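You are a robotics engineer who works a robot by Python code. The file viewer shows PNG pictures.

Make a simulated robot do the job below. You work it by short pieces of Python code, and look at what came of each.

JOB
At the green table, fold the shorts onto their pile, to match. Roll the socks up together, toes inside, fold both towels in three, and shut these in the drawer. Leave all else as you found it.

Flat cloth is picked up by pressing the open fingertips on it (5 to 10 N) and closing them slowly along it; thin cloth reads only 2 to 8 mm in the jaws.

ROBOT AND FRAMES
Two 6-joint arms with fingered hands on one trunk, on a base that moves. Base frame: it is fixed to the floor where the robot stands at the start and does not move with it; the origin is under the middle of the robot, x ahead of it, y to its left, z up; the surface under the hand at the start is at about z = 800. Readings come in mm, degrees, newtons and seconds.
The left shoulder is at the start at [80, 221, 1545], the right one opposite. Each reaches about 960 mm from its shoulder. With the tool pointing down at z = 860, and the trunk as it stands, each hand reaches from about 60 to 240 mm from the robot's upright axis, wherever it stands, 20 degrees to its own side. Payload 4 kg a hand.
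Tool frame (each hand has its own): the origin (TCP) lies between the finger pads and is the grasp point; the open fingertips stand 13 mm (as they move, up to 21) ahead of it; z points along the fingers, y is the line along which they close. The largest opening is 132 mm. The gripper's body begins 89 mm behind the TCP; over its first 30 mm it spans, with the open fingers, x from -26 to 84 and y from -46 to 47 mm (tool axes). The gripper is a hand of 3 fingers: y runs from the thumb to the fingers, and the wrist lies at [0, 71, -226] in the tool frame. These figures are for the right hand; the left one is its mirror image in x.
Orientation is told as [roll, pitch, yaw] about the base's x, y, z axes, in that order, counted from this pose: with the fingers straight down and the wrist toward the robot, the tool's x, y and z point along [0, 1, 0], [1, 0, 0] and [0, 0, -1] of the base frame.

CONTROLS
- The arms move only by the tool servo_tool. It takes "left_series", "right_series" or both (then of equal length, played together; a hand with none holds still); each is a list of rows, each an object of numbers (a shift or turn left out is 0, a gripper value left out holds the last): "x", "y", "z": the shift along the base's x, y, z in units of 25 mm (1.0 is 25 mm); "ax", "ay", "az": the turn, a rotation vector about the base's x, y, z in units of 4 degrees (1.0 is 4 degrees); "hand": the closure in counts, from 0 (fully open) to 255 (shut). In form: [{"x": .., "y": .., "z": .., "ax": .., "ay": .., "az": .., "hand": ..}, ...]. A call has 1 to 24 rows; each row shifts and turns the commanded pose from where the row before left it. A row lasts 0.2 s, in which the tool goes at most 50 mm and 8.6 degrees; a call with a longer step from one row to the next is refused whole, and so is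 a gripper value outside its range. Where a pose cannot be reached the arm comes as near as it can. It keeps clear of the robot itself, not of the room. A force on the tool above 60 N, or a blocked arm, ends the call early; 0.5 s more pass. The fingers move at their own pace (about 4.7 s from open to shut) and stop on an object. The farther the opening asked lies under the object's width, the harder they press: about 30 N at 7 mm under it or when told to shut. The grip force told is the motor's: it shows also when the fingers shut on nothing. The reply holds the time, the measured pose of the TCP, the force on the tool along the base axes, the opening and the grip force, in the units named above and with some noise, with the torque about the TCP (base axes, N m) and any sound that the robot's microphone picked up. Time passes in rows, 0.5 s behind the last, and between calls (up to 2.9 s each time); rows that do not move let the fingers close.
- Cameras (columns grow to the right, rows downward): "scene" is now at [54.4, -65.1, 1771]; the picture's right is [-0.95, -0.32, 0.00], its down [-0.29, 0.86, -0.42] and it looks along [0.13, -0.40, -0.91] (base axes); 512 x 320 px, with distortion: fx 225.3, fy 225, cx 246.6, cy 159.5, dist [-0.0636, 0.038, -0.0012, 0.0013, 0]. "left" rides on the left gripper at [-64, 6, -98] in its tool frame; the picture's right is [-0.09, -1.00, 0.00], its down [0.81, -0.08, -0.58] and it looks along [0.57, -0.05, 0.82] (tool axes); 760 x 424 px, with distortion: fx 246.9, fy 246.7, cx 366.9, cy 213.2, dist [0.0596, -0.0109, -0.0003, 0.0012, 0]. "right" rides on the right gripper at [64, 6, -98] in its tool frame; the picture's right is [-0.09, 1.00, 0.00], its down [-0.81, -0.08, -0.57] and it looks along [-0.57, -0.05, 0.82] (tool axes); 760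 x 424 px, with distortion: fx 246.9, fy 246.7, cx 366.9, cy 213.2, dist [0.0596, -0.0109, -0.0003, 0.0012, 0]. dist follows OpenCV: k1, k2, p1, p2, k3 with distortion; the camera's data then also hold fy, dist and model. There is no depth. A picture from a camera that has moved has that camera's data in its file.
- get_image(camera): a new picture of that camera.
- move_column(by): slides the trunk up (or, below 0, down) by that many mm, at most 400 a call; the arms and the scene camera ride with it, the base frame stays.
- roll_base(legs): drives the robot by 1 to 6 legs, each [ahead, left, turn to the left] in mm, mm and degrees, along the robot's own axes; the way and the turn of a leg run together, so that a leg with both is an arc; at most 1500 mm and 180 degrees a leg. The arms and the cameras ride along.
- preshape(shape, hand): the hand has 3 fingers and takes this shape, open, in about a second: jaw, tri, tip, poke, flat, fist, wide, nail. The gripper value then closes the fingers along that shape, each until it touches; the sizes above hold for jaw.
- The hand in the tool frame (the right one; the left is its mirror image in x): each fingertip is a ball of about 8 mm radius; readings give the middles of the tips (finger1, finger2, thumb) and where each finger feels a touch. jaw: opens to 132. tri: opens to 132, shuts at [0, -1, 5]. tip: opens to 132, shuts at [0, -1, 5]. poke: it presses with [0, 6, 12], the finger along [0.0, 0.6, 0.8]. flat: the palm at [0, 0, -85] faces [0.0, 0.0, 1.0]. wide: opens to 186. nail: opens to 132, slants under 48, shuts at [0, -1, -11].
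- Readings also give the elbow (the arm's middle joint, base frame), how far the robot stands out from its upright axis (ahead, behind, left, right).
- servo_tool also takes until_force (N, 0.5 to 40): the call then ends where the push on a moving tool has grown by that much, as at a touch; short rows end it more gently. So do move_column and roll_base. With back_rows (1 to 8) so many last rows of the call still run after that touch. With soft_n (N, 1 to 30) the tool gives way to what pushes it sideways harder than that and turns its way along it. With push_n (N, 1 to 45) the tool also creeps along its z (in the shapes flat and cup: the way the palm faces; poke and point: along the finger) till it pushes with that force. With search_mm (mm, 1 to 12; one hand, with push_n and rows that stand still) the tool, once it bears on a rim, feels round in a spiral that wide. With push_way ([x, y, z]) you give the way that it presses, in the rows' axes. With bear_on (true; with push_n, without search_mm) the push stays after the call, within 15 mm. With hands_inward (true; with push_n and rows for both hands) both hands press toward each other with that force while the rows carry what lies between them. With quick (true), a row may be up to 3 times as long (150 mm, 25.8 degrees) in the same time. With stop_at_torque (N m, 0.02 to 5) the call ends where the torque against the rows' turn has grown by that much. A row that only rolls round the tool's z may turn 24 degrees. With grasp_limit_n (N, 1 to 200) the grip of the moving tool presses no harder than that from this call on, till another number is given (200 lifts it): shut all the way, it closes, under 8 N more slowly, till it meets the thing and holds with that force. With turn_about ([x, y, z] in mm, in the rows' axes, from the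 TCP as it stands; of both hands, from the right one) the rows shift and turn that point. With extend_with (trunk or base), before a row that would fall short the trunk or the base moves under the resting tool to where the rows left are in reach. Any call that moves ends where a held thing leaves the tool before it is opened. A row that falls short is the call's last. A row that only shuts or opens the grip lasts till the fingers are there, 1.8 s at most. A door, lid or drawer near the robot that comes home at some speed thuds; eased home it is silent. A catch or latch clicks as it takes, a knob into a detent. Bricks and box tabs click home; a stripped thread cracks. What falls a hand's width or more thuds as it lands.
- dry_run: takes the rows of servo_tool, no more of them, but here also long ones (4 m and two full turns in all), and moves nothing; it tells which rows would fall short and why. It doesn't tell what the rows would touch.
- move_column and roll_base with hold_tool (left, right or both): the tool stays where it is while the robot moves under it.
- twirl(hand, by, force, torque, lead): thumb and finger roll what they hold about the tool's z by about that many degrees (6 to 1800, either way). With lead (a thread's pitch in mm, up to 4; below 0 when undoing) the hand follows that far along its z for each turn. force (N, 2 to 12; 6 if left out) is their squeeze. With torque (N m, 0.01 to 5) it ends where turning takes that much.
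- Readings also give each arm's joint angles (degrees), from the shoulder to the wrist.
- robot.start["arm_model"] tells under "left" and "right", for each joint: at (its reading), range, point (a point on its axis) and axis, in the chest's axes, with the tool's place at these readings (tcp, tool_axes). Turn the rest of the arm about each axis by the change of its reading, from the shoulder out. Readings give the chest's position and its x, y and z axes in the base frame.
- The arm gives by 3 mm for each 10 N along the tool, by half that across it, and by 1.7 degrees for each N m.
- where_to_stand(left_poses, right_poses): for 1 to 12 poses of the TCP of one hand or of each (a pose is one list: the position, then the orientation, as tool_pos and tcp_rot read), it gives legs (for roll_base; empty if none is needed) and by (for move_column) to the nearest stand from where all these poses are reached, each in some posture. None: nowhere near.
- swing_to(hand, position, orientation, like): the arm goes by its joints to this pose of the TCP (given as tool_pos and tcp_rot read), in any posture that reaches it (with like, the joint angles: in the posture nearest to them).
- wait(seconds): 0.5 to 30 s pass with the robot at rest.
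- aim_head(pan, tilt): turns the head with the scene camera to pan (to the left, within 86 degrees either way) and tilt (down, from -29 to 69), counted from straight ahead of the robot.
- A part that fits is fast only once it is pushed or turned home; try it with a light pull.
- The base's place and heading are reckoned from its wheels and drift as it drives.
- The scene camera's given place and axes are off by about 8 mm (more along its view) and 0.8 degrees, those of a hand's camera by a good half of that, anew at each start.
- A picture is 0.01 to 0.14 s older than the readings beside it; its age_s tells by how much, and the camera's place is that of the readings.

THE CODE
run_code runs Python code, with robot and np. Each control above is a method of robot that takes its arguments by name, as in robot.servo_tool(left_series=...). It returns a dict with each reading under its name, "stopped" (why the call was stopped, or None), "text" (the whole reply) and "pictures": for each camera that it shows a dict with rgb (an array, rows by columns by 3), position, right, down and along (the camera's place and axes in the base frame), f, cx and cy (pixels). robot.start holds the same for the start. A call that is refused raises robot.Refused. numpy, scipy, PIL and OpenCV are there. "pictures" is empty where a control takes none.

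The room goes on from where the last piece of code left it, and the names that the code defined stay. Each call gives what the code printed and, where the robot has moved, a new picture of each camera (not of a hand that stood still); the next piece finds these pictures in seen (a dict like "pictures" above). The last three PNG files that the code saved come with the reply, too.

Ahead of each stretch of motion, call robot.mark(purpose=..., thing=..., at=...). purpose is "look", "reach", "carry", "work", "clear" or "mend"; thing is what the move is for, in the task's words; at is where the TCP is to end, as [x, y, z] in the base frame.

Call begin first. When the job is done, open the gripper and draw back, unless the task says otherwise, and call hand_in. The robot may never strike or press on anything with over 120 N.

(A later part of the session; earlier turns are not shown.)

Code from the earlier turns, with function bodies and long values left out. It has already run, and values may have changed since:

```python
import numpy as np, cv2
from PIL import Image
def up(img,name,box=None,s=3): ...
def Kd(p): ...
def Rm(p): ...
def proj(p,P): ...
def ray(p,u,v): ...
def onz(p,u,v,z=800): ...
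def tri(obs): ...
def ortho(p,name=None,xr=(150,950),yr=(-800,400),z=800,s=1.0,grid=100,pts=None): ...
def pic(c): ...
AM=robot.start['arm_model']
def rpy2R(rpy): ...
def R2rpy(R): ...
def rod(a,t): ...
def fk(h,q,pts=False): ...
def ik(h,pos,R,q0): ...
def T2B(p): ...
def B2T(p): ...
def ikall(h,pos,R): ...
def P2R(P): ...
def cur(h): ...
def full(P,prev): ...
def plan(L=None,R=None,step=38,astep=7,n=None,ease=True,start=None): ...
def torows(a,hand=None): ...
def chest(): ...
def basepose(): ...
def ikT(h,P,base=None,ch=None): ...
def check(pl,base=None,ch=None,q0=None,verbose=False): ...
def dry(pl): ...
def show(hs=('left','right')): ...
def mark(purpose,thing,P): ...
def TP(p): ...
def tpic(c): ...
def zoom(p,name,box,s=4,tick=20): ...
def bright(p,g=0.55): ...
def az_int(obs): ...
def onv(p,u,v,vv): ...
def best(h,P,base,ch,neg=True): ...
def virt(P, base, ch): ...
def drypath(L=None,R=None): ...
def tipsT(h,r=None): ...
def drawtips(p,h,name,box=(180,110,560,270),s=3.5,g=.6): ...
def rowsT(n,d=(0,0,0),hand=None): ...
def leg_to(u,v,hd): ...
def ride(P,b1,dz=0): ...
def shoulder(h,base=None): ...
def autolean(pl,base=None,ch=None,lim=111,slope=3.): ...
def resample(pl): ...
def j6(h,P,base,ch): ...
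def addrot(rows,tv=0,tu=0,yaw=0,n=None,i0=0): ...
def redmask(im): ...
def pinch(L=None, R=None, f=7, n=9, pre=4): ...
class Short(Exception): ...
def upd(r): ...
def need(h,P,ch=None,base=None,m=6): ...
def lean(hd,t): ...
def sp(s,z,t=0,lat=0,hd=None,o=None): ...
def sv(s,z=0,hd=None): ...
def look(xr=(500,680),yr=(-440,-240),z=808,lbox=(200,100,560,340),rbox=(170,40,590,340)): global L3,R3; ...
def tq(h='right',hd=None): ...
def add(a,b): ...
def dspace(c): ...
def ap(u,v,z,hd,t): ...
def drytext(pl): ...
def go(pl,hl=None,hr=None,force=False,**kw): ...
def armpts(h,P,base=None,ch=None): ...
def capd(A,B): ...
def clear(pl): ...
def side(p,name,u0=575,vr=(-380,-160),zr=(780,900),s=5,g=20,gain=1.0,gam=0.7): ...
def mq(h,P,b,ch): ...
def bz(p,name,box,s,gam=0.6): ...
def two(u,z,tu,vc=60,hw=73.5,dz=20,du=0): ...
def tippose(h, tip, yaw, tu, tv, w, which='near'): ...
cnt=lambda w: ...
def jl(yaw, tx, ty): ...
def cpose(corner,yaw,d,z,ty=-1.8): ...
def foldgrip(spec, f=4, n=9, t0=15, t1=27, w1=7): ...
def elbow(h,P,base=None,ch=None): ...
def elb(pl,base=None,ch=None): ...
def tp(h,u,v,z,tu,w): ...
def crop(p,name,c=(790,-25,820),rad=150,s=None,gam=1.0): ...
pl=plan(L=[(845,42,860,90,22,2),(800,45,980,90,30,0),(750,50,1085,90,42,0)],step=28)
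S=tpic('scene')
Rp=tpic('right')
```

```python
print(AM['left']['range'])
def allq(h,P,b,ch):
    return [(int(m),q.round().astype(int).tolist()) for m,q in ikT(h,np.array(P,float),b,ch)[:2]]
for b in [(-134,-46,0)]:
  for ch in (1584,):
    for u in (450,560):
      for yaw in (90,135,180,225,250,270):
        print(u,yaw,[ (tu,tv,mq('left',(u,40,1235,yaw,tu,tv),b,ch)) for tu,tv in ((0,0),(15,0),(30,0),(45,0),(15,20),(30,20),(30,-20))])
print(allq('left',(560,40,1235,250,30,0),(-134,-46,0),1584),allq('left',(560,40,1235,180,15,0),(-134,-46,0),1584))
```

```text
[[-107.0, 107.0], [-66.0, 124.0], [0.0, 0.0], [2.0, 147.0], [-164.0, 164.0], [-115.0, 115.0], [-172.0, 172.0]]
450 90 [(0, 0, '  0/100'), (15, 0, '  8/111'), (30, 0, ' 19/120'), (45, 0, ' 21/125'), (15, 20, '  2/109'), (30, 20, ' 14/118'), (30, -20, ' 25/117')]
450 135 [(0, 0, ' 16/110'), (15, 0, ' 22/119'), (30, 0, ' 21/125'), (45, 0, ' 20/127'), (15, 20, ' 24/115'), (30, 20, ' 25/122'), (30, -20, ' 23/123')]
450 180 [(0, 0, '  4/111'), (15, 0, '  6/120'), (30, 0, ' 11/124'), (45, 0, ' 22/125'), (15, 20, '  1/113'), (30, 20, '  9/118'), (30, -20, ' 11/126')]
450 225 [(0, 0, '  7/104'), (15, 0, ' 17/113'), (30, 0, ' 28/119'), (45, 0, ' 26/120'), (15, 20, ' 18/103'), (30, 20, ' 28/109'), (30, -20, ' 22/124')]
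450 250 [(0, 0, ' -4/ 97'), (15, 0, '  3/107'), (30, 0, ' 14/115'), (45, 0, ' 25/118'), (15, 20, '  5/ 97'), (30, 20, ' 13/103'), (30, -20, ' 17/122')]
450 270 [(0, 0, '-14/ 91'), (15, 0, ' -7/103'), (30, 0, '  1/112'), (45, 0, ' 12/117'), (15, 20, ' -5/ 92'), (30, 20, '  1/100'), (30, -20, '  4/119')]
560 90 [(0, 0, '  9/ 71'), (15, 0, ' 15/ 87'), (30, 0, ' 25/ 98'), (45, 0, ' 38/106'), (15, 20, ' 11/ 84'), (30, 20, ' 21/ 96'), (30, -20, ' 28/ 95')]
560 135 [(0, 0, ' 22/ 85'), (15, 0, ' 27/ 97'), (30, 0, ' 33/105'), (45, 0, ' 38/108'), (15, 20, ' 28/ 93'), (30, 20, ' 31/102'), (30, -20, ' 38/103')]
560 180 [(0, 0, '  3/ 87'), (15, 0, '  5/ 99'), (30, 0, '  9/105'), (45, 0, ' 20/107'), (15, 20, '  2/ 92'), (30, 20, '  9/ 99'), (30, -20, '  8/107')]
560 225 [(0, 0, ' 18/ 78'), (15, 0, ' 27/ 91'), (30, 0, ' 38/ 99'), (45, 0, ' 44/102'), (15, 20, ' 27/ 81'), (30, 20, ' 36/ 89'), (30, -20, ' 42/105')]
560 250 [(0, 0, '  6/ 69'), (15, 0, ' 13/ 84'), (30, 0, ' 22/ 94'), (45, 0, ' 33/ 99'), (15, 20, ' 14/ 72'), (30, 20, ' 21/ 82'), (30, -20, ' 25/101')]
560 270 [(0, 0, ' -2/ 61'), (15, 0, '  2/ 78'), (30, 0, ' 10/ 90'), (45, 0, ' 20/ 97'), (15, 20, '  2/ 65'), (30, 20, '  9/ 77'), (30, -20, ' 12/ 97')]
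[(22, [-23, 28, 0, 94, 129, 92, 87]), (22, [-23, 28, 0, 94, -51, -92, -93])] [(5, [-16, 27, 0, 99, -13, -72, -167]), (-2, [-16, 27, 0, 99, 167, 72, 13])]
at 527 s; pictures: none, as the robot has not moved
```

```python
b=(-134,-46,0);ch=1584
for u,v in ((540,40),(600,40),(640,40),(600,100)):
    print(u,v)
    for yaw in (60,30,0,-30,-60,-90,-120):
        print('  ',yaw,[mq('left',(u,v,1240,yaw,tu,0),b,ch) for tu in (20,30,40,50,60)],'| tv+20',[mq('left',(u,v,1240,yaw,tu,20),b,ch) for tu in (30,40,50)])
```

```text
540 40
   60 [' -1/ 89', '  4/ 97', ' 12/104', ' 21/109', ' 32/112'] | tv+20 ['  1/ 94', '  9/101', ' 18/106']
   30 ['-15/ 82', '-10/ 92', ' -3/100', '  5/106', ' 16/110'] | tv+20 ['-12/ 87', ' -5/ 95', '  3/101']
   0 ['-24/ 78', '-19/ 88', '-12/ 97', ' -3/103', '  7/108'] | tv+20 ['-20/ 80', '-13/ 89', ' -5/ 96']
   -30 ['-23/ 77', '-18/ 87', '-11/ 95', ' -2/102', '  7/106'] | tv+20 ['-18/ 77', '-12/ 85', ' -4/ 91']
   -60 ['-13/ 81', ' -7/ 90', ' -1/ 97', '  6/101', ' 15/104'] | tv+20 [' -8/ 78', ' -2/ 84', '  3/ 89']
   -90 ['  2/ 88', '  8/ 95', ' 15/100', ' 22/103', ' 29/104'] | tv+20 ['  7/ 82', ' 12/ 87', ' 17/ 90']
   -120 [' 19/ 95', ' 26/100', ' 34/104', ' 41/105', ' 42/104'] | tv+20 [' 25/ 89', ' 31/ 93', ' 35/ 94']
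600 40
   60 ['  4/ 72', '  9/ 82', ' 16/ 90', ' 24/ 96', ' 35/100'] | tv+20 ['  7/ 79', ' 14/ 88', ' 23/ 94']
   30 [' -8/ 63', ' -4/ 76', '  1/ 86', ' 10/ 93', ' 20/ 98'] | tv+20 [' -5/ 70', '  0/ 80', '  8/ 88']
   0 ['-15/ 58', '-11/ 72', ' -5/ 82', '  2/ 90', ' 12/ 96'] | tv+20 ['-11/ 62', ' -6/ 74', '  0/ 82']
   -30 ['-14/ 58', '-10/ 71', ' -4/ 81', '  3/ 89', ' 12/ 94'] | tv+20 ['-10/ 58', ' -5/ 69', '  0/ 77']
   -60 [' -5/ 63', ' -1/ 74', '  4/ 83', ' 11/ 89', ' 20/ 92'] | tv+20 [' -2/ 60', '  2/ 69', '  8/ 75']
   -90 ['  8/ 72', ' 13/ 81', ' 19/ 87', ' 26/ 91', ' 34/ 92'] | tv+20 [' 12/ 67', ' 16/ 73', ' 21/ 77']
   -120 [' 25/ 81', ' 31/ 88', ' 38/ 92', ' 45/ 94', ' 52/ 93'] | tv+20 [' 30/ 76', ' 35/ 80', ' 39/ 82']
640 40
   60 ['  9/ 58', ' 13/ 71', ' 19/ 80', ' 27/ 87', ' 37/ 91'] | tv+20 [' 13/ 67', ' 18/ 77', ' 27/ 85']
   30 [' -1/ 46', '  1/ 63', '  6/ 75', ' 13/ 83', ' 23/ 89'] | tv+20 ['  1/ 56', '  6/ 69', ' 13/ 78']
   0 [' -5/ 38', ' -5/ 58', '  0/ 71', '  6/ 80', ' 16/ 86'] | tv+20 [' -3/ 46', '  0/ 61', '  5/ 71']
   -30 [' -4/ 38', ' -4/ 57', '  0/ 70', '  7/ 78', ' 16/ 84'] | tv+20 [' -2/ 40', '  0/ 56', '  5/ 66']
   -60 ['  1/ 47', '  3/ 62', '  9/ 72', ' 15/ 79', ' 23/ 83'] | tv+20 ['  3/ 44', '  6/ 56', ' 12/ 64']
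   -90 [' 13/ 59', ' 17/ 69', ' 23/ 77', ' 30/ 81', ' 36/ 84'] | tv+20 [' 15/ 53', ' 19/ 62', ' 24/ 67']
   -120 [' 29/ 70', ' 35/ 78', ' 42/ 83', ' 48/ 85', ' 54/ 85'] | tv+20 [' 33/ 65', ' 37/ 70', ' 41/ 72']
600 100
   60 ['  1/ 73', '  6/ 84', ' 12/ 92', ' 21/ 97', ' 31/101'] | tv+20 ['  5/ 83', ' 12/ 91', ' 21/ 97']
   30 ['-11/ 66', ' -7/ 78', '  0/ 87', '  7/ 95', ' 18/100'] | tv+20 [' -7/ 75', ' -1/ 85', '  7/ 92']
   0 ['-17/ 62', '-13/ 75', ' -7/ 85', '  1/ 93', ' 11/ 98'] | tv+20 ['-13/ 68', ' -7/ 79', '  0/ 87']
   -30 ['-15/ 63', '-10/ 75', ' -4/ 85', '  3/ 92', ' 13/ 97'] | tv+20 ['-10/ 66', ' -4/ 76', '  2/ 83']
   -60 [' -4/ 69', '  0/ 79', '  6/ 87', ' 14/ 93', ' 23/ 97'] | tv+20 ['  0/ 68', '  5/ 77', ' 11/ 82']
   -90 [' 10/ 77', ' 15/ 86', ' 22/ 92', ' 30/ 95', ' 38/ 97'] | tv+20 [' 15/ 74', ' 20/ 80', ' 26/ 84']
   -120 [' 27/ 86', ' 34/ 92', ' 42/ 96', ' 48/ 98', ' 49/ 98'] | tv+20 [' 33/ 82', ' 39/ 86', ' 44/ 88']
at 527 s; pictures: none, as the robot has not moved
```

```python
mark('work','yellow towel',np.array([750,50,1255]))
upd(robot.move_column(by=184))
upd(robot.roll_base(legs=[[-95,0,0]],hold_tool='left'))
show()
S=tpic('scene');Rp=tpic('right');Lp=tpic('left');bz(S,'c.png',(170,70,310,200),7,1.0)
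```

```text
>> stops so far: 1
  >> stops so far: 1
left [ 7.5210e+02  5.0200e+01  1.2681e+03  8.9900e+01  4.1800e+01 -2.0000e-01] F [-1.6  1.3  0.7] w 7.7 g 13.7 q [ -6  30   0  94  37 -81  88]
right [ 6.1780e+02 -1.5190e+02  1.1572e+03 -8.9700e+01  3.0000e+01  2.0000e-01] F [-0.5 -1.1 -0.6] w 76.2 g 0.0 q [ -6  12   0 107  37 -86  93]
t 533.0 base [ -6.  -47.2  -0.1] ch 1583.8 stopped None []
at 534 s; pictures: scene, right, left, c.png
```

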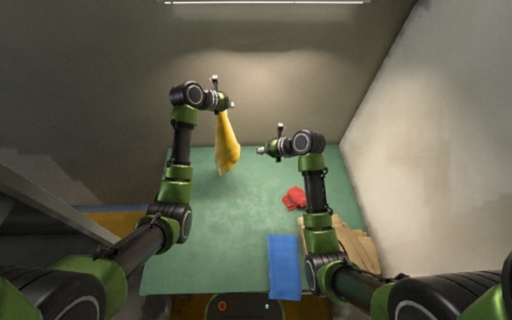

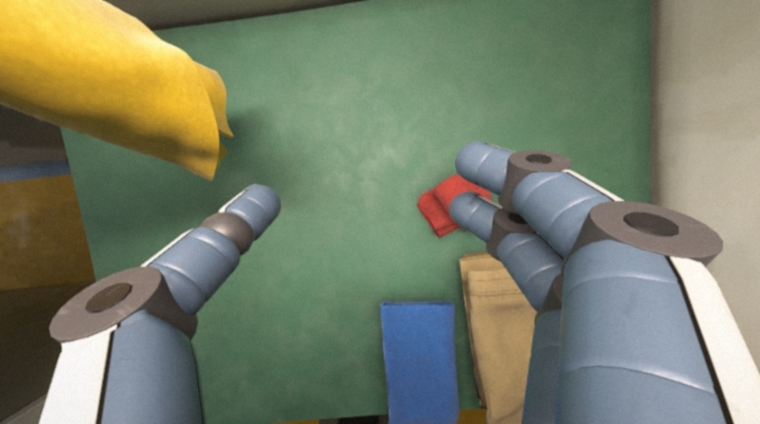

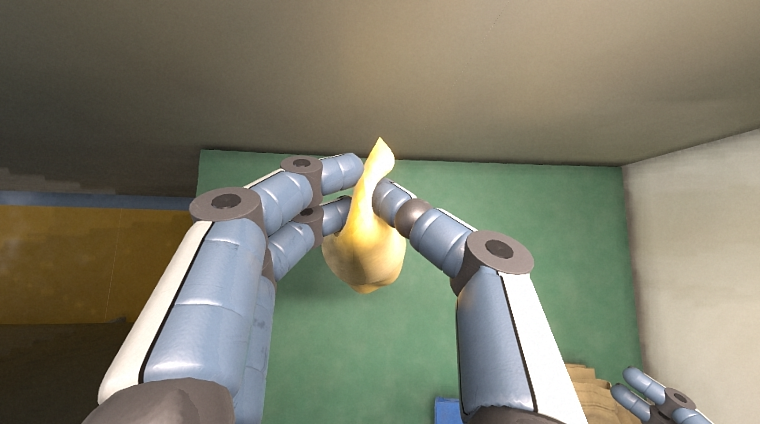

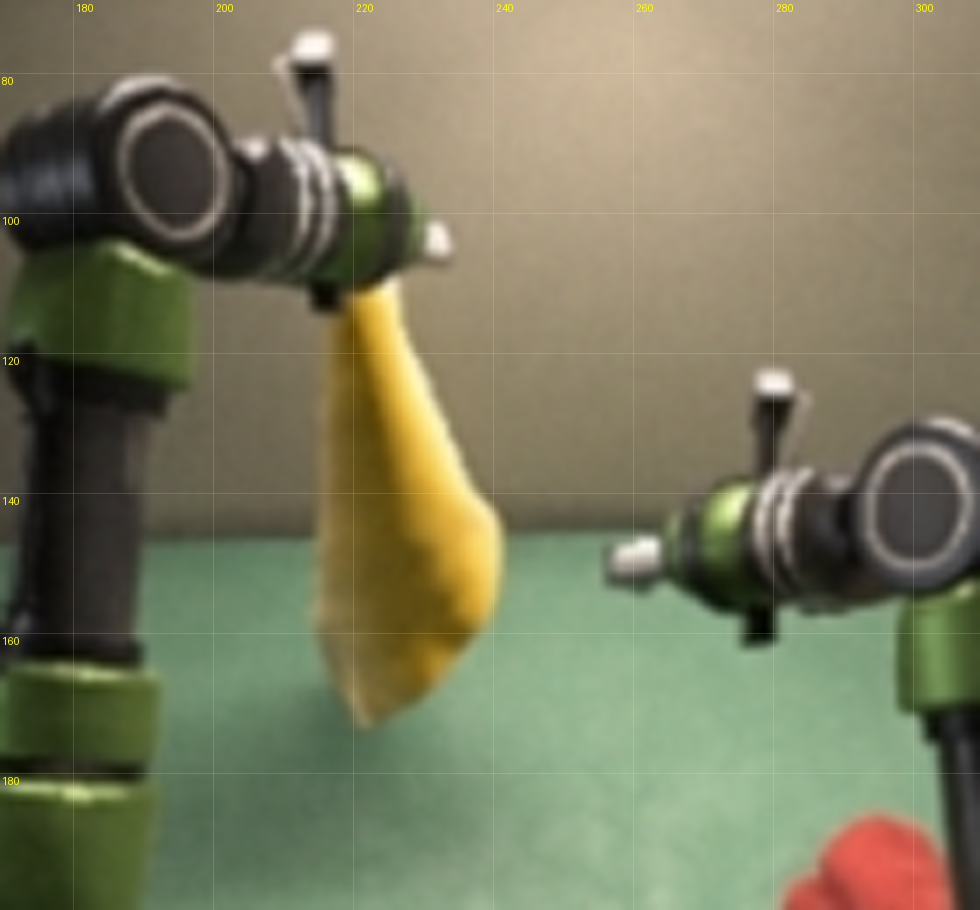

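```python
def aim(u,v,z,psi,tau,roll=0): return np.array([u,v,z,-90+psi+roll,tau*np.cos(np.radians(psi)),tau*np.sin(np.radians(psi))])
L=[(762,48,1255,45,44,0),(768,46,1248,0,49,0),(768,44,1248,-40,47,0),(762,42,1250,-80,34,0)]
cR=cur('right');Rg=aim(575,-130,1040,35,72)
R=[cR+(Rg-cR)*f for f in (.25,.5,.75,1)]
pl=plan(L=L,R=R,step=30,astep=7.5)
check(pl);clear(pl);elb(pl)
mark('work','yellow towel',np.array(L[-1]))
go(pl)
show()
S=tpic('scene');Rp=tpic('right');Lp=tpic('left');bz(S,'c.png',(170,70,310,200),7,1.0)
```

```text
left margins [34, 32, 28, 25, 21, 17, 14, 11, 9, 8, 6, 6, 5, 4, 4, 3, 4, 4, 5, 6, 8, 9, 10, 11, 12, 13] end q [ -19.   42.    0.   73.  -47. -102.  -64.]
right margins [29, 29, 30, 31, 32, 32, 33, 34, 34, 34, 35, 35, 35, 35, 36, 36, 36, 35, 35, 35, 35, 35, 34, 34, 34, 34] end q [  7.   0.   0.  80.  78. -81.   3.]
clearance [146, 152, 161, 162, 173, 169, 166, 172, 170, 173, 187, 206, 233]
left elbow v [149, 148, 147, 141, 136, 126, 117, 113, 103, 93, 89, 83, 82, 82]
right elbow v [-256, -259, -262, -264, -267, -268, -269, -270, -270, -271, -271, -272, -272, -273]
  >> stops so far: 1
  >> stops so far: 1
left [ 7.6140e+02  4.1600e+01  1.2506e+03 -7.9900e+01  3.3900e+01  2.0000e-01] F [-0.7  1.2  0.7] w 7.0 g 13.2 q [ -19   42    0   74  -47 -102  -64]
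right [ 575.  -129.6 1040.2  -55.2   59.    41.3] F [-1.5 -3.3 -3. ] w 76.2 g 0.0 q [  6   0   0  80  78 -81   4]
t 541.0 base [ -5.9 -47.2  -0.1] ch 1583.8 stopped None []
at 541 s; pictures: scene, right, left, c.png
```

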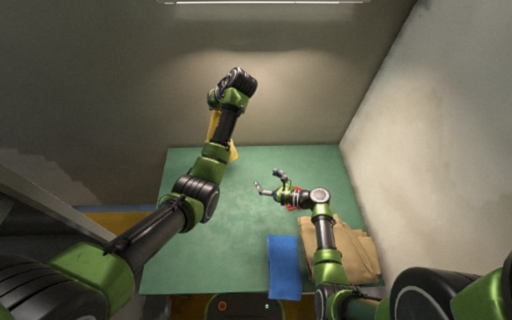

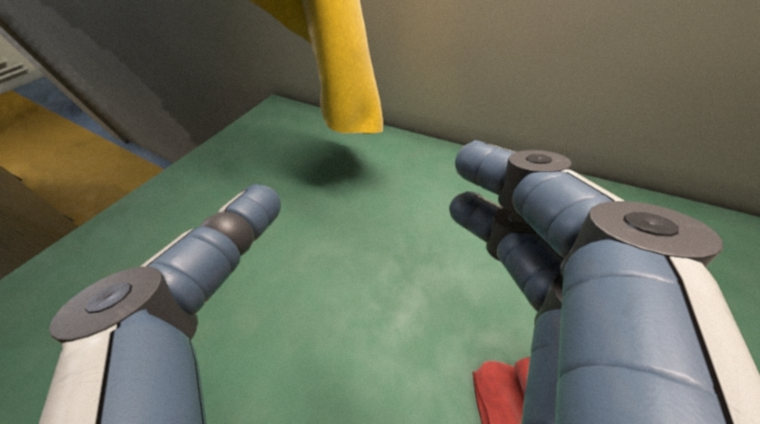

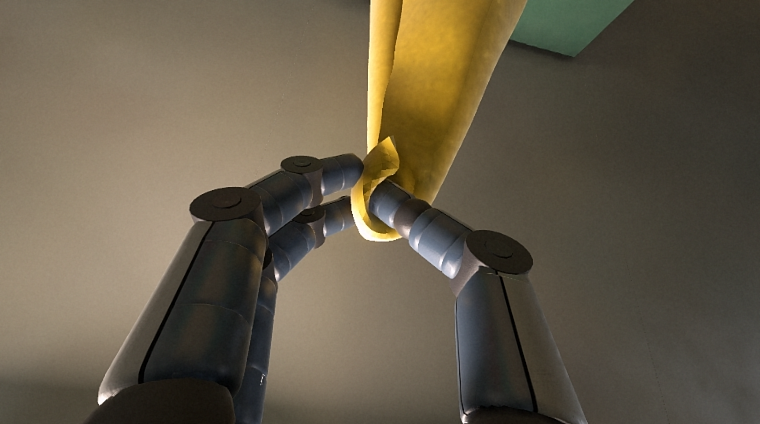

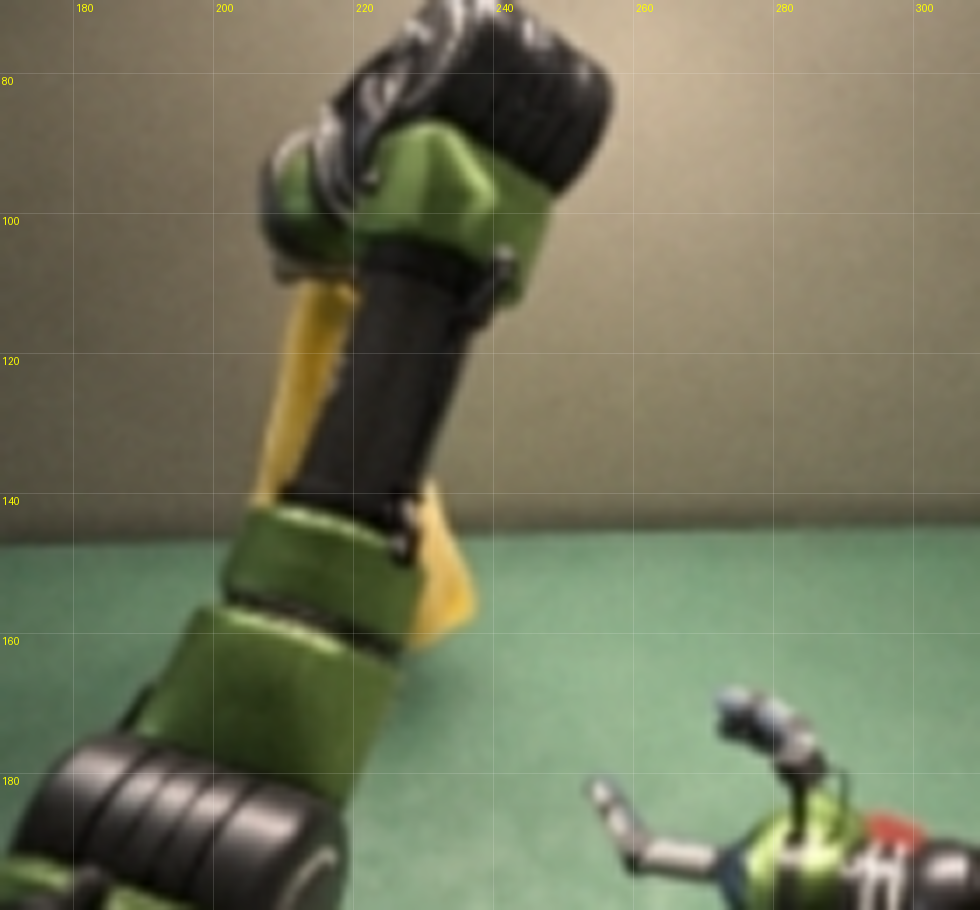

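```python
S=tpic('scene');Rp=tpic('right');Lp=tpic('left')
bz(Rp,'a.png',(220,0,420,200),5,0.8);bz(Lp,'b.png',(320,0,560,260),4,0.8);bz(S,'c.png',(180,90,260,180),10,1.0)
print(Rp['position'],Rp['along'],Lp['position'],Lp['along'])
for px in [(383,131),(330,130),(310,42),(255,0),(360,0),(303,0)]:
    w=ray(Rp,*px);o=np.array(Rp['position']);print(px,[(o+w*(u-o[0])/w[0]).round() for u in (720,760,800)])
```

```text
[ 518.0681909 -175.9870722 1130.7      ] [ 0.46128884  0.39153254 -0.7962    ] [ 654.30911185   24.28160099 1297.3       ] [ 0.91625012  0.1561753  -0.3689    ]
(383, 131) [array([720., -46., 963.]), array([760., -21., 930.]), array([800.,   5., 897.])]
(330, 130) [array([720.,  36., 939.]), array([760.,  79., 901.]), array([800., 121., 863.])]
(310, 42) [array([ 720.,   34., 1038.]), array([ 760.,   76., 1020.]), array([ 800.,  117., 1002.])]
(255, 0) [array([ 720.,   95., 1065.]), array([ 760.,  149., 1052.]), array([ 800.,  203., 1039.])]
(360, 0) [array([ 720.,  -31., 1073.]), array([ 760.,   -2., 1061.]), array([ 800.,   27., 1050.])]
(303, 0) [array([ 720.,   30., 1069.]), array([ 760.,   71., 1057.]), array([ 800.,  112., 1045.])]
at 543 s; pictures: a.png, b.png, c.png
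```

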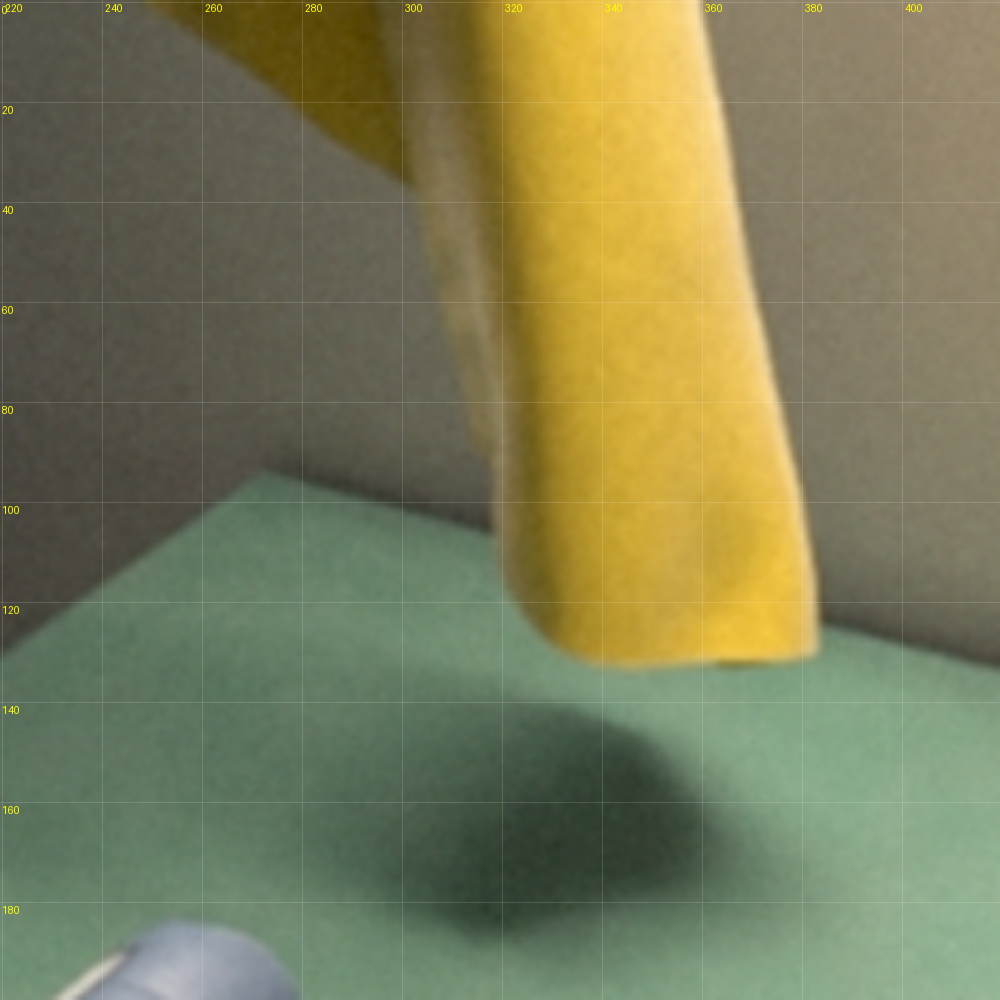

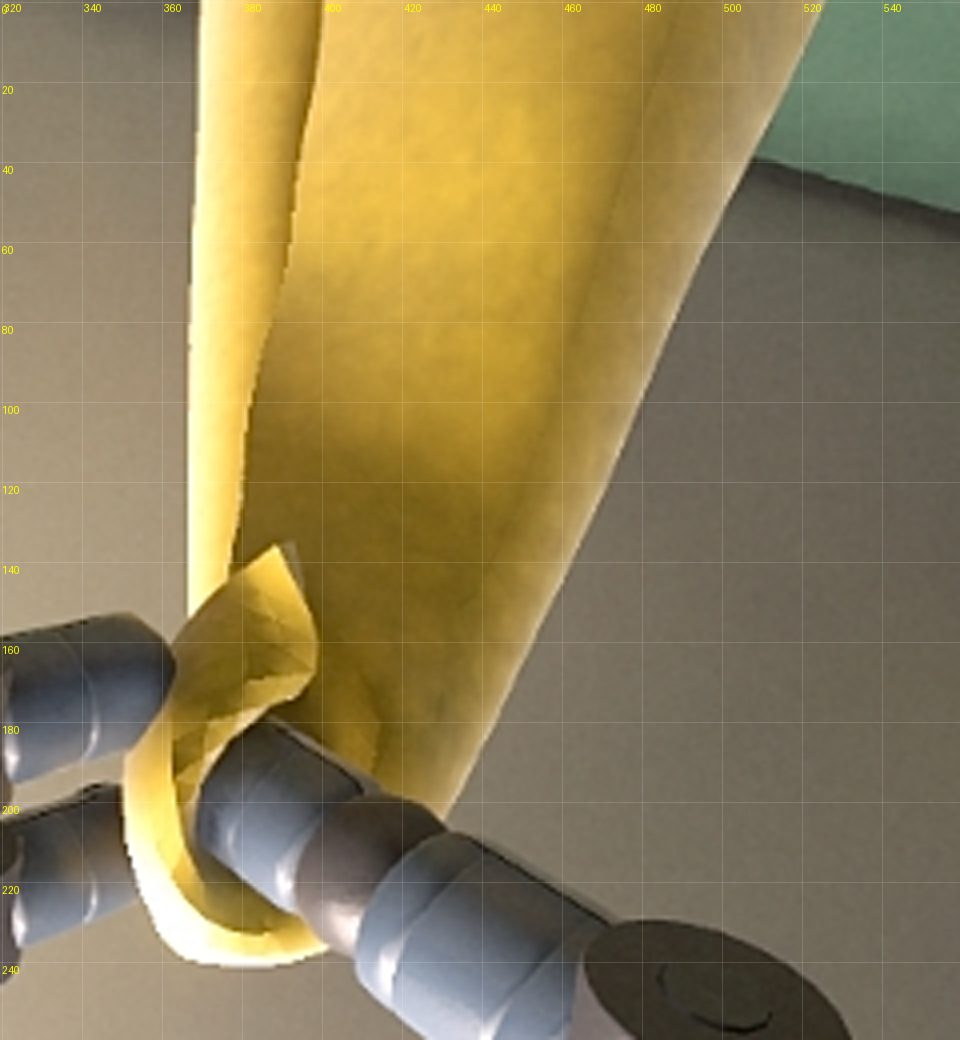

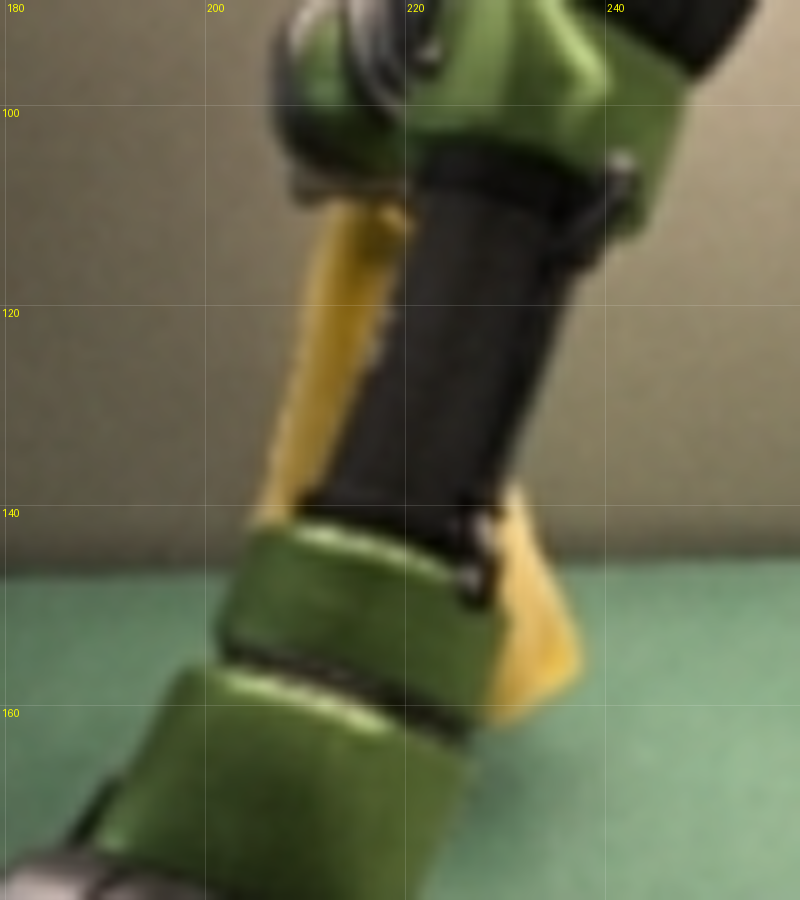

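```python
def plane(p,a,b):
    n=np.cross(ray(p,*a),ray(p,*b));n/=np.linalg.norm(n);return n,n@np.array(p['position'])
A=[plane(Lp,(450,165),(526,0)),plane(S,(211.5,113),(204.5,140)),plane(Rp,(303,38),(248,0))]
print(np.linalg.solve([a[0] for a in A],[a[1] for a in A]).round())
for u in (700,730,760,790):
    for pair in ((0,2),(1,2)):
        M=[A[i][0] for i in pair]+[[1,0,0]];print(u,pair,np.linalg.solve(M,[A[i][1] for i in pair]+[u]).round())
print(tri([(Rp,383,130),(S,237.5,156)]))
```

```text
[ 747.  137. 1053.]
700 (0, 2) [ 700.  112. 1084.]
700 (1, 2) [ 700.  129. 1090.]
730 (0, 2) [ 730.  128. 1064.]
730 (1, 2) [ 730.  134. 1066.]
760 (0, 2) [ 760.  144. 1044.]
760 (1, 2) [ 760.  139. 1043.]
790 (0, 2) [ 790.  159. 1025.]
790 (1, 2) [ 790.  144. 1019.]
(array([766.5652137 ,  -8.88029296, 917.24655482]), [array([-4.4,  4. ]), array([ 0.8, -1.4])])
at 543 s; pictures: none, as the robot has not moved
```

```python
L=[(766,44,1249,-40,46,0),(768,46,1248,-10,49,0),(766,48,1250,15,48,0)]
cR=cur('right');Rg=aim(545,-70,1050,22,84)
R=[cR+(Rg-cR)*f for f in (.4,.72,1)]
pl=plan(L=L,R=R,step=30,astep=7)
check(pl);clear(pl);elb(pl)
mark('reach','yellow towel',Rg)
go(pl)
show()
S=tpic('scene');Rp=tpic('right');Lp=tpic('left');bz(S,'c.png',(180,90,260,180),10,1.0);bz(Rp,'a.png',(220,0,460,240),4,0.8)
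```

```text
left margins [13, 12, 11, 9, 8, 7, 6, 5, 4, 4, 4, 4, 4, 4, 5, 5, 5] end q [ -11.   39.    0.   81.    8. -109.   25.]
right margins [34, 34, 36, 38, 39, 41, 43, 45, 47, 49, 51, 53, 55, 57, 57, 56, 56] end q [-10.  -9.   0.  83.  97. -53. -14.]
clearance [240, 231, 221, 220, 219, 237, 241, 239, 234]
left elbow v [81, 81, 82, 87, 97, 102, 112, 117, 121, 121]
right elbow v [-273, -271, -270, -269, -269, -269, -270, -271, -272, -272]
  >> stops so far: 1
left [ 7.6630e+02  4.8400e+01  1.2497e+03  1.4800e+01  4.8000e+01 -1.0000e-01] F [-1.8  0.5  1.6] w 6.7 g 14.1 q [ -10   38    0   82    8 -109   25]
right [ 544.6  -69.6 1049.7  -67.9   77.9   31.5] F [-2.7 -4.2 -3.2] w 76.2 g 0.0 q [-10 -10   0  83  97 -53 -14]
t 546.4 base [ -5.9 -47.2  -0.1] ch 1583.8 stopped None []
at 547 s; pictures: scene, right, left, c.png, a.png
```

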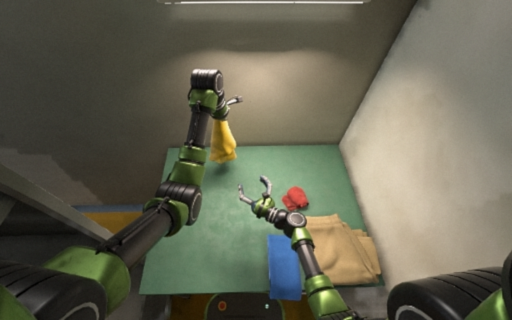

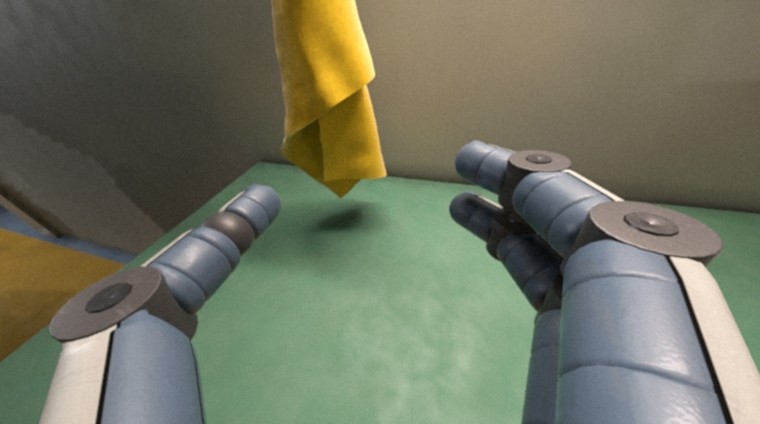

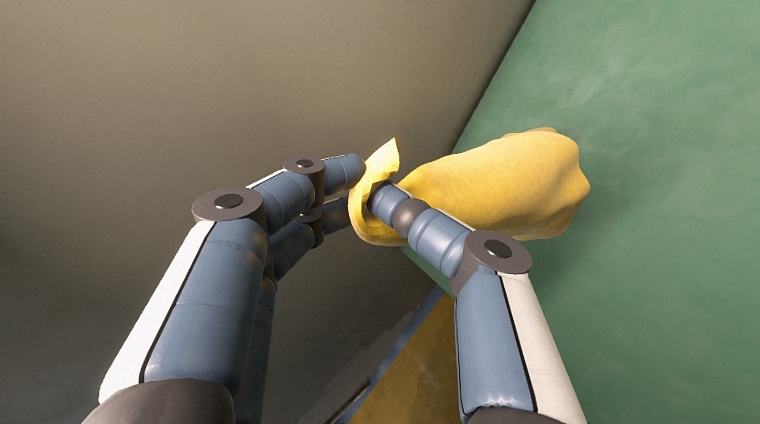

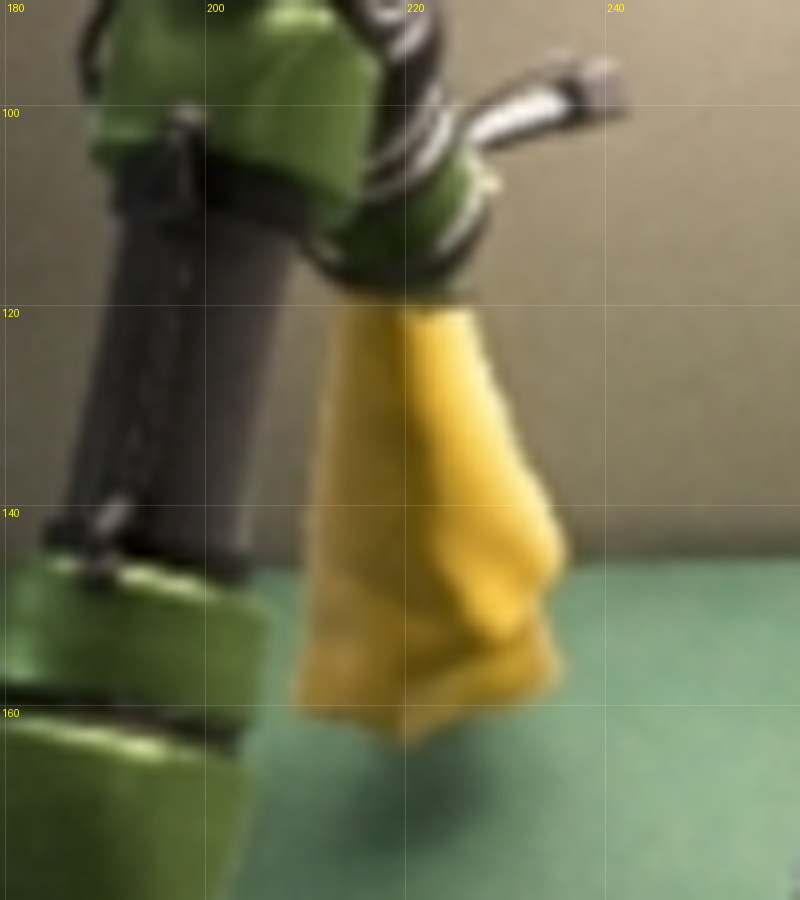

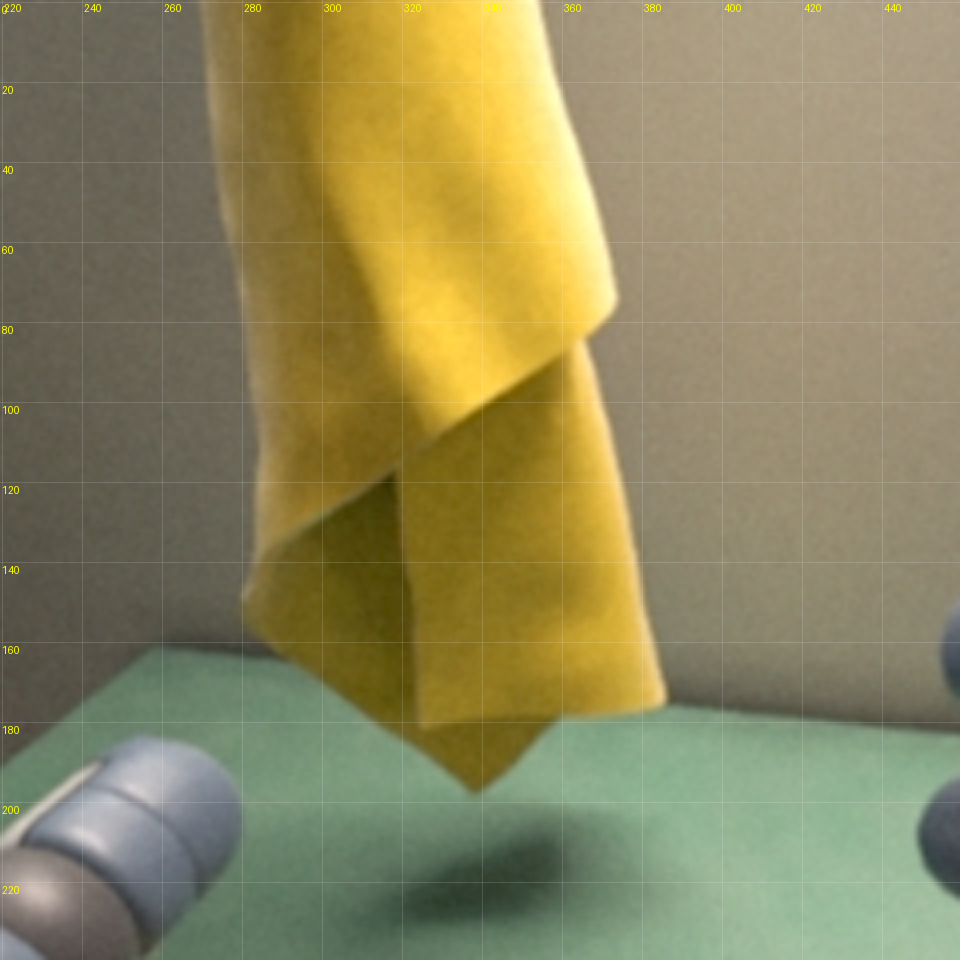

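```python
S=tpic('scene');Rp=tpic('right');Lp=tpic('left')
for k,(a,b) in dict(Cb=((338,198),(220.5,164)),turn=((280,150),(209,160.5)),end=((373,75),(236,145)),mid=((330,107),(228,154)),inner=((386,175),(236,157.5))).items():
    X,e=tri([(Rp,*a),(S,*b)]);print(k,X.round(),e,round(np.linalg.norm(X-cur('left')[:3])),proj(Lp,X).round())
bz(Lp,'b.png',(380,100,620,270),5,1.1);bz(Rp,'a.png',(300,0,420,130),8,1.3)
print(Lp['position'],S['position'],Rp['position'])
```

```text
Cb [742.  81. 873.] [array([-1.2,  1.1]), array([ 0.3, -0.5])] 378 [[543. 193.]]
turn [690. 119. 982.] [array([-2.1,  2. ]), array([ 0.4, -0.7])] 287 [[542. 255.]]
end [ 713.   -7. 1063.] [array([-3.1,  1.4]), array([ 0.6, -0.4])] 201 [[614. 150.]]
mid [ 681.   28. 1043.] [array([-2.9,  1.8]), array([ 0.6, -0.5])] 224 [[621. 208.]]
inner [744.  -3. 930.] [array([-3.5,  1.6]), array([ 0.9, -0.7])] 325 [[585. 140.]]
[ 707.10238602  -11.63037755 1331.7       ] [ 108.10778242  -49.04648183 1822.9       ] [ 462.31286296 -108.45490647 1123.1       ]
at 549 s; pictures: b.png, a.png
```

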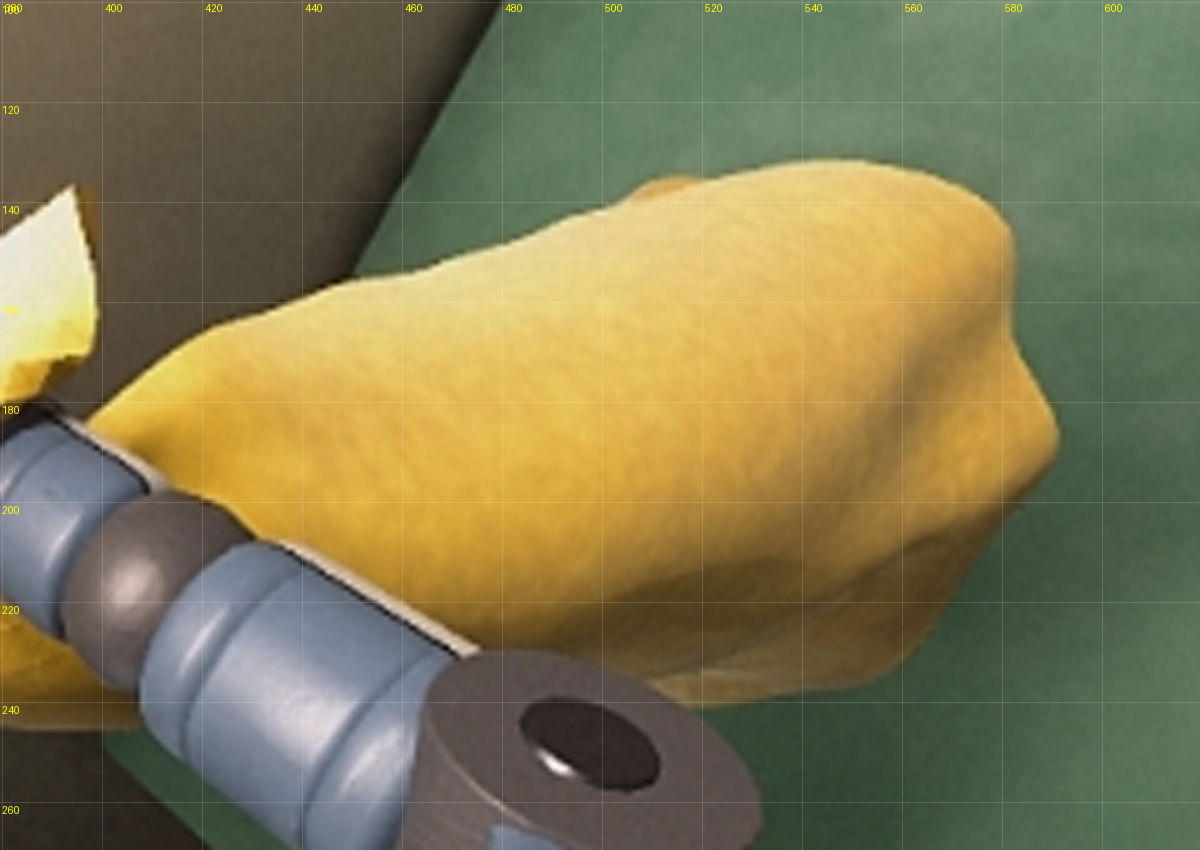

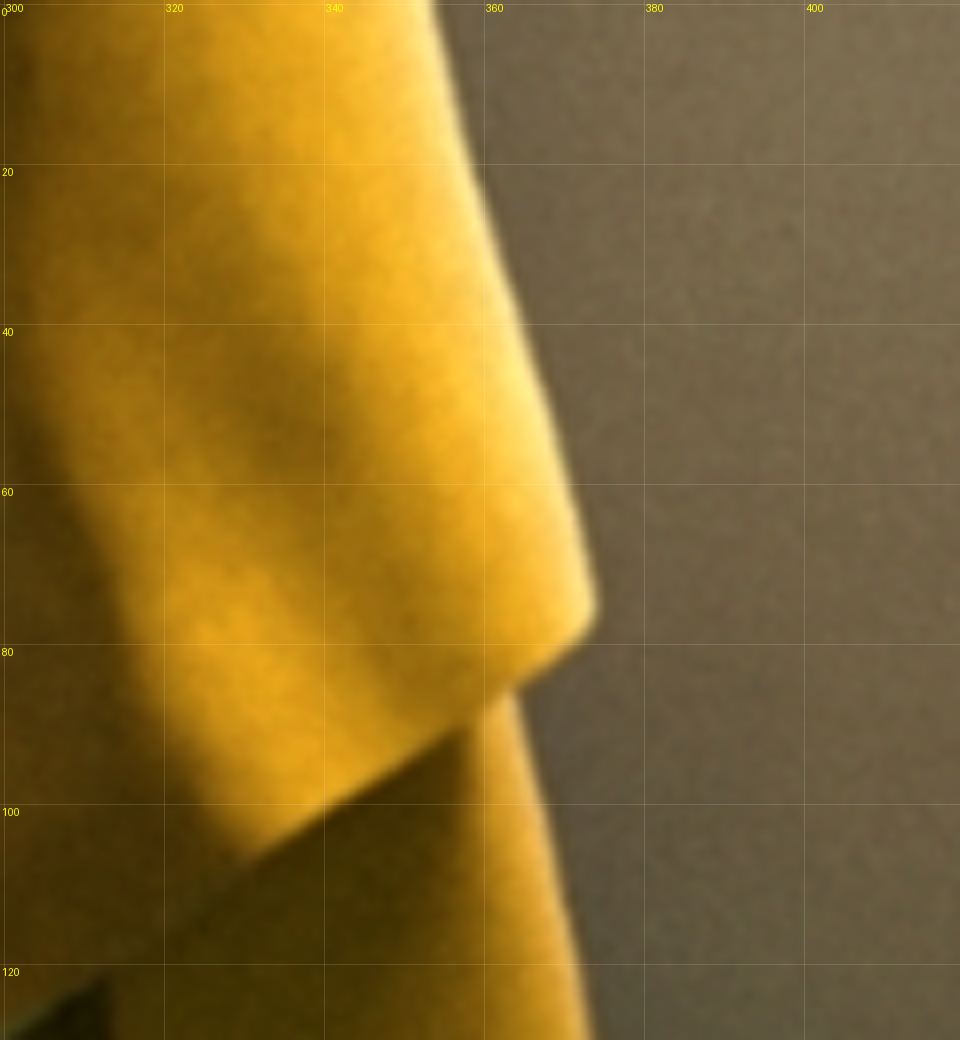

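```python
L=[(768,46,1248,-15,49,0),(766,44,1249,-42,46,0),(764,42,1250,-66,39,0)]
cR=cur('right');Rg=aim(580,-50,1068,38,88)
R=[cR+(Rg-cR)*f for f in (.35,.7,1)]
pl=plan(L=L,R=R,step=30,astep=6.5)
check(pl);clear(pl)
mark('reach','yellow towel',Rg)
go(pl)
show()
S=tpic('scene');Rp=tpic('right');Lp=tpic('left');bz(Rp,'a.png',(200,0,460,260),4,0.8)
```

```text
left margins [6, 5, 5, 4, 4, 4, 4, 4, 4, 5, 5, 6, 7, 8, 9, 9] end q [ -19.   42.    0.   74.  -42. -105.  -50.]
right margins [56, 57, 57, 58, 56, 54, 53, 51, 49, 48, 46, 44, 43, 42, 40, 40] end q [ -4.   3.   0.  70.  93. -75. -16.]
clearance [237, 233, 223, 227, 202, 197, 193, 182]
  >> stops so far: 1
left [ 7.6350e+02  4.1300e+01  1.2498e+03 -6.6000e+01  3.9000e+01 -2.0000e-01] F [-0.8  0.4  0.5] w 6.7 g 21.2 q [ -19   41    0   75  -42 -106  -50]
right [ 580.2  -50.  1068.3  -51.9   69.5   54.1] F [-2.9 -3.4 -3.4] w 76.2 g 0.1 q [ -4   2   0  71  93 -74 -16]
t 553.0 base [ -5.9 -47.2  -0.1] ch 1583.8 stopped None []
at 553 s; pictures: scene, right, left, a.png
```

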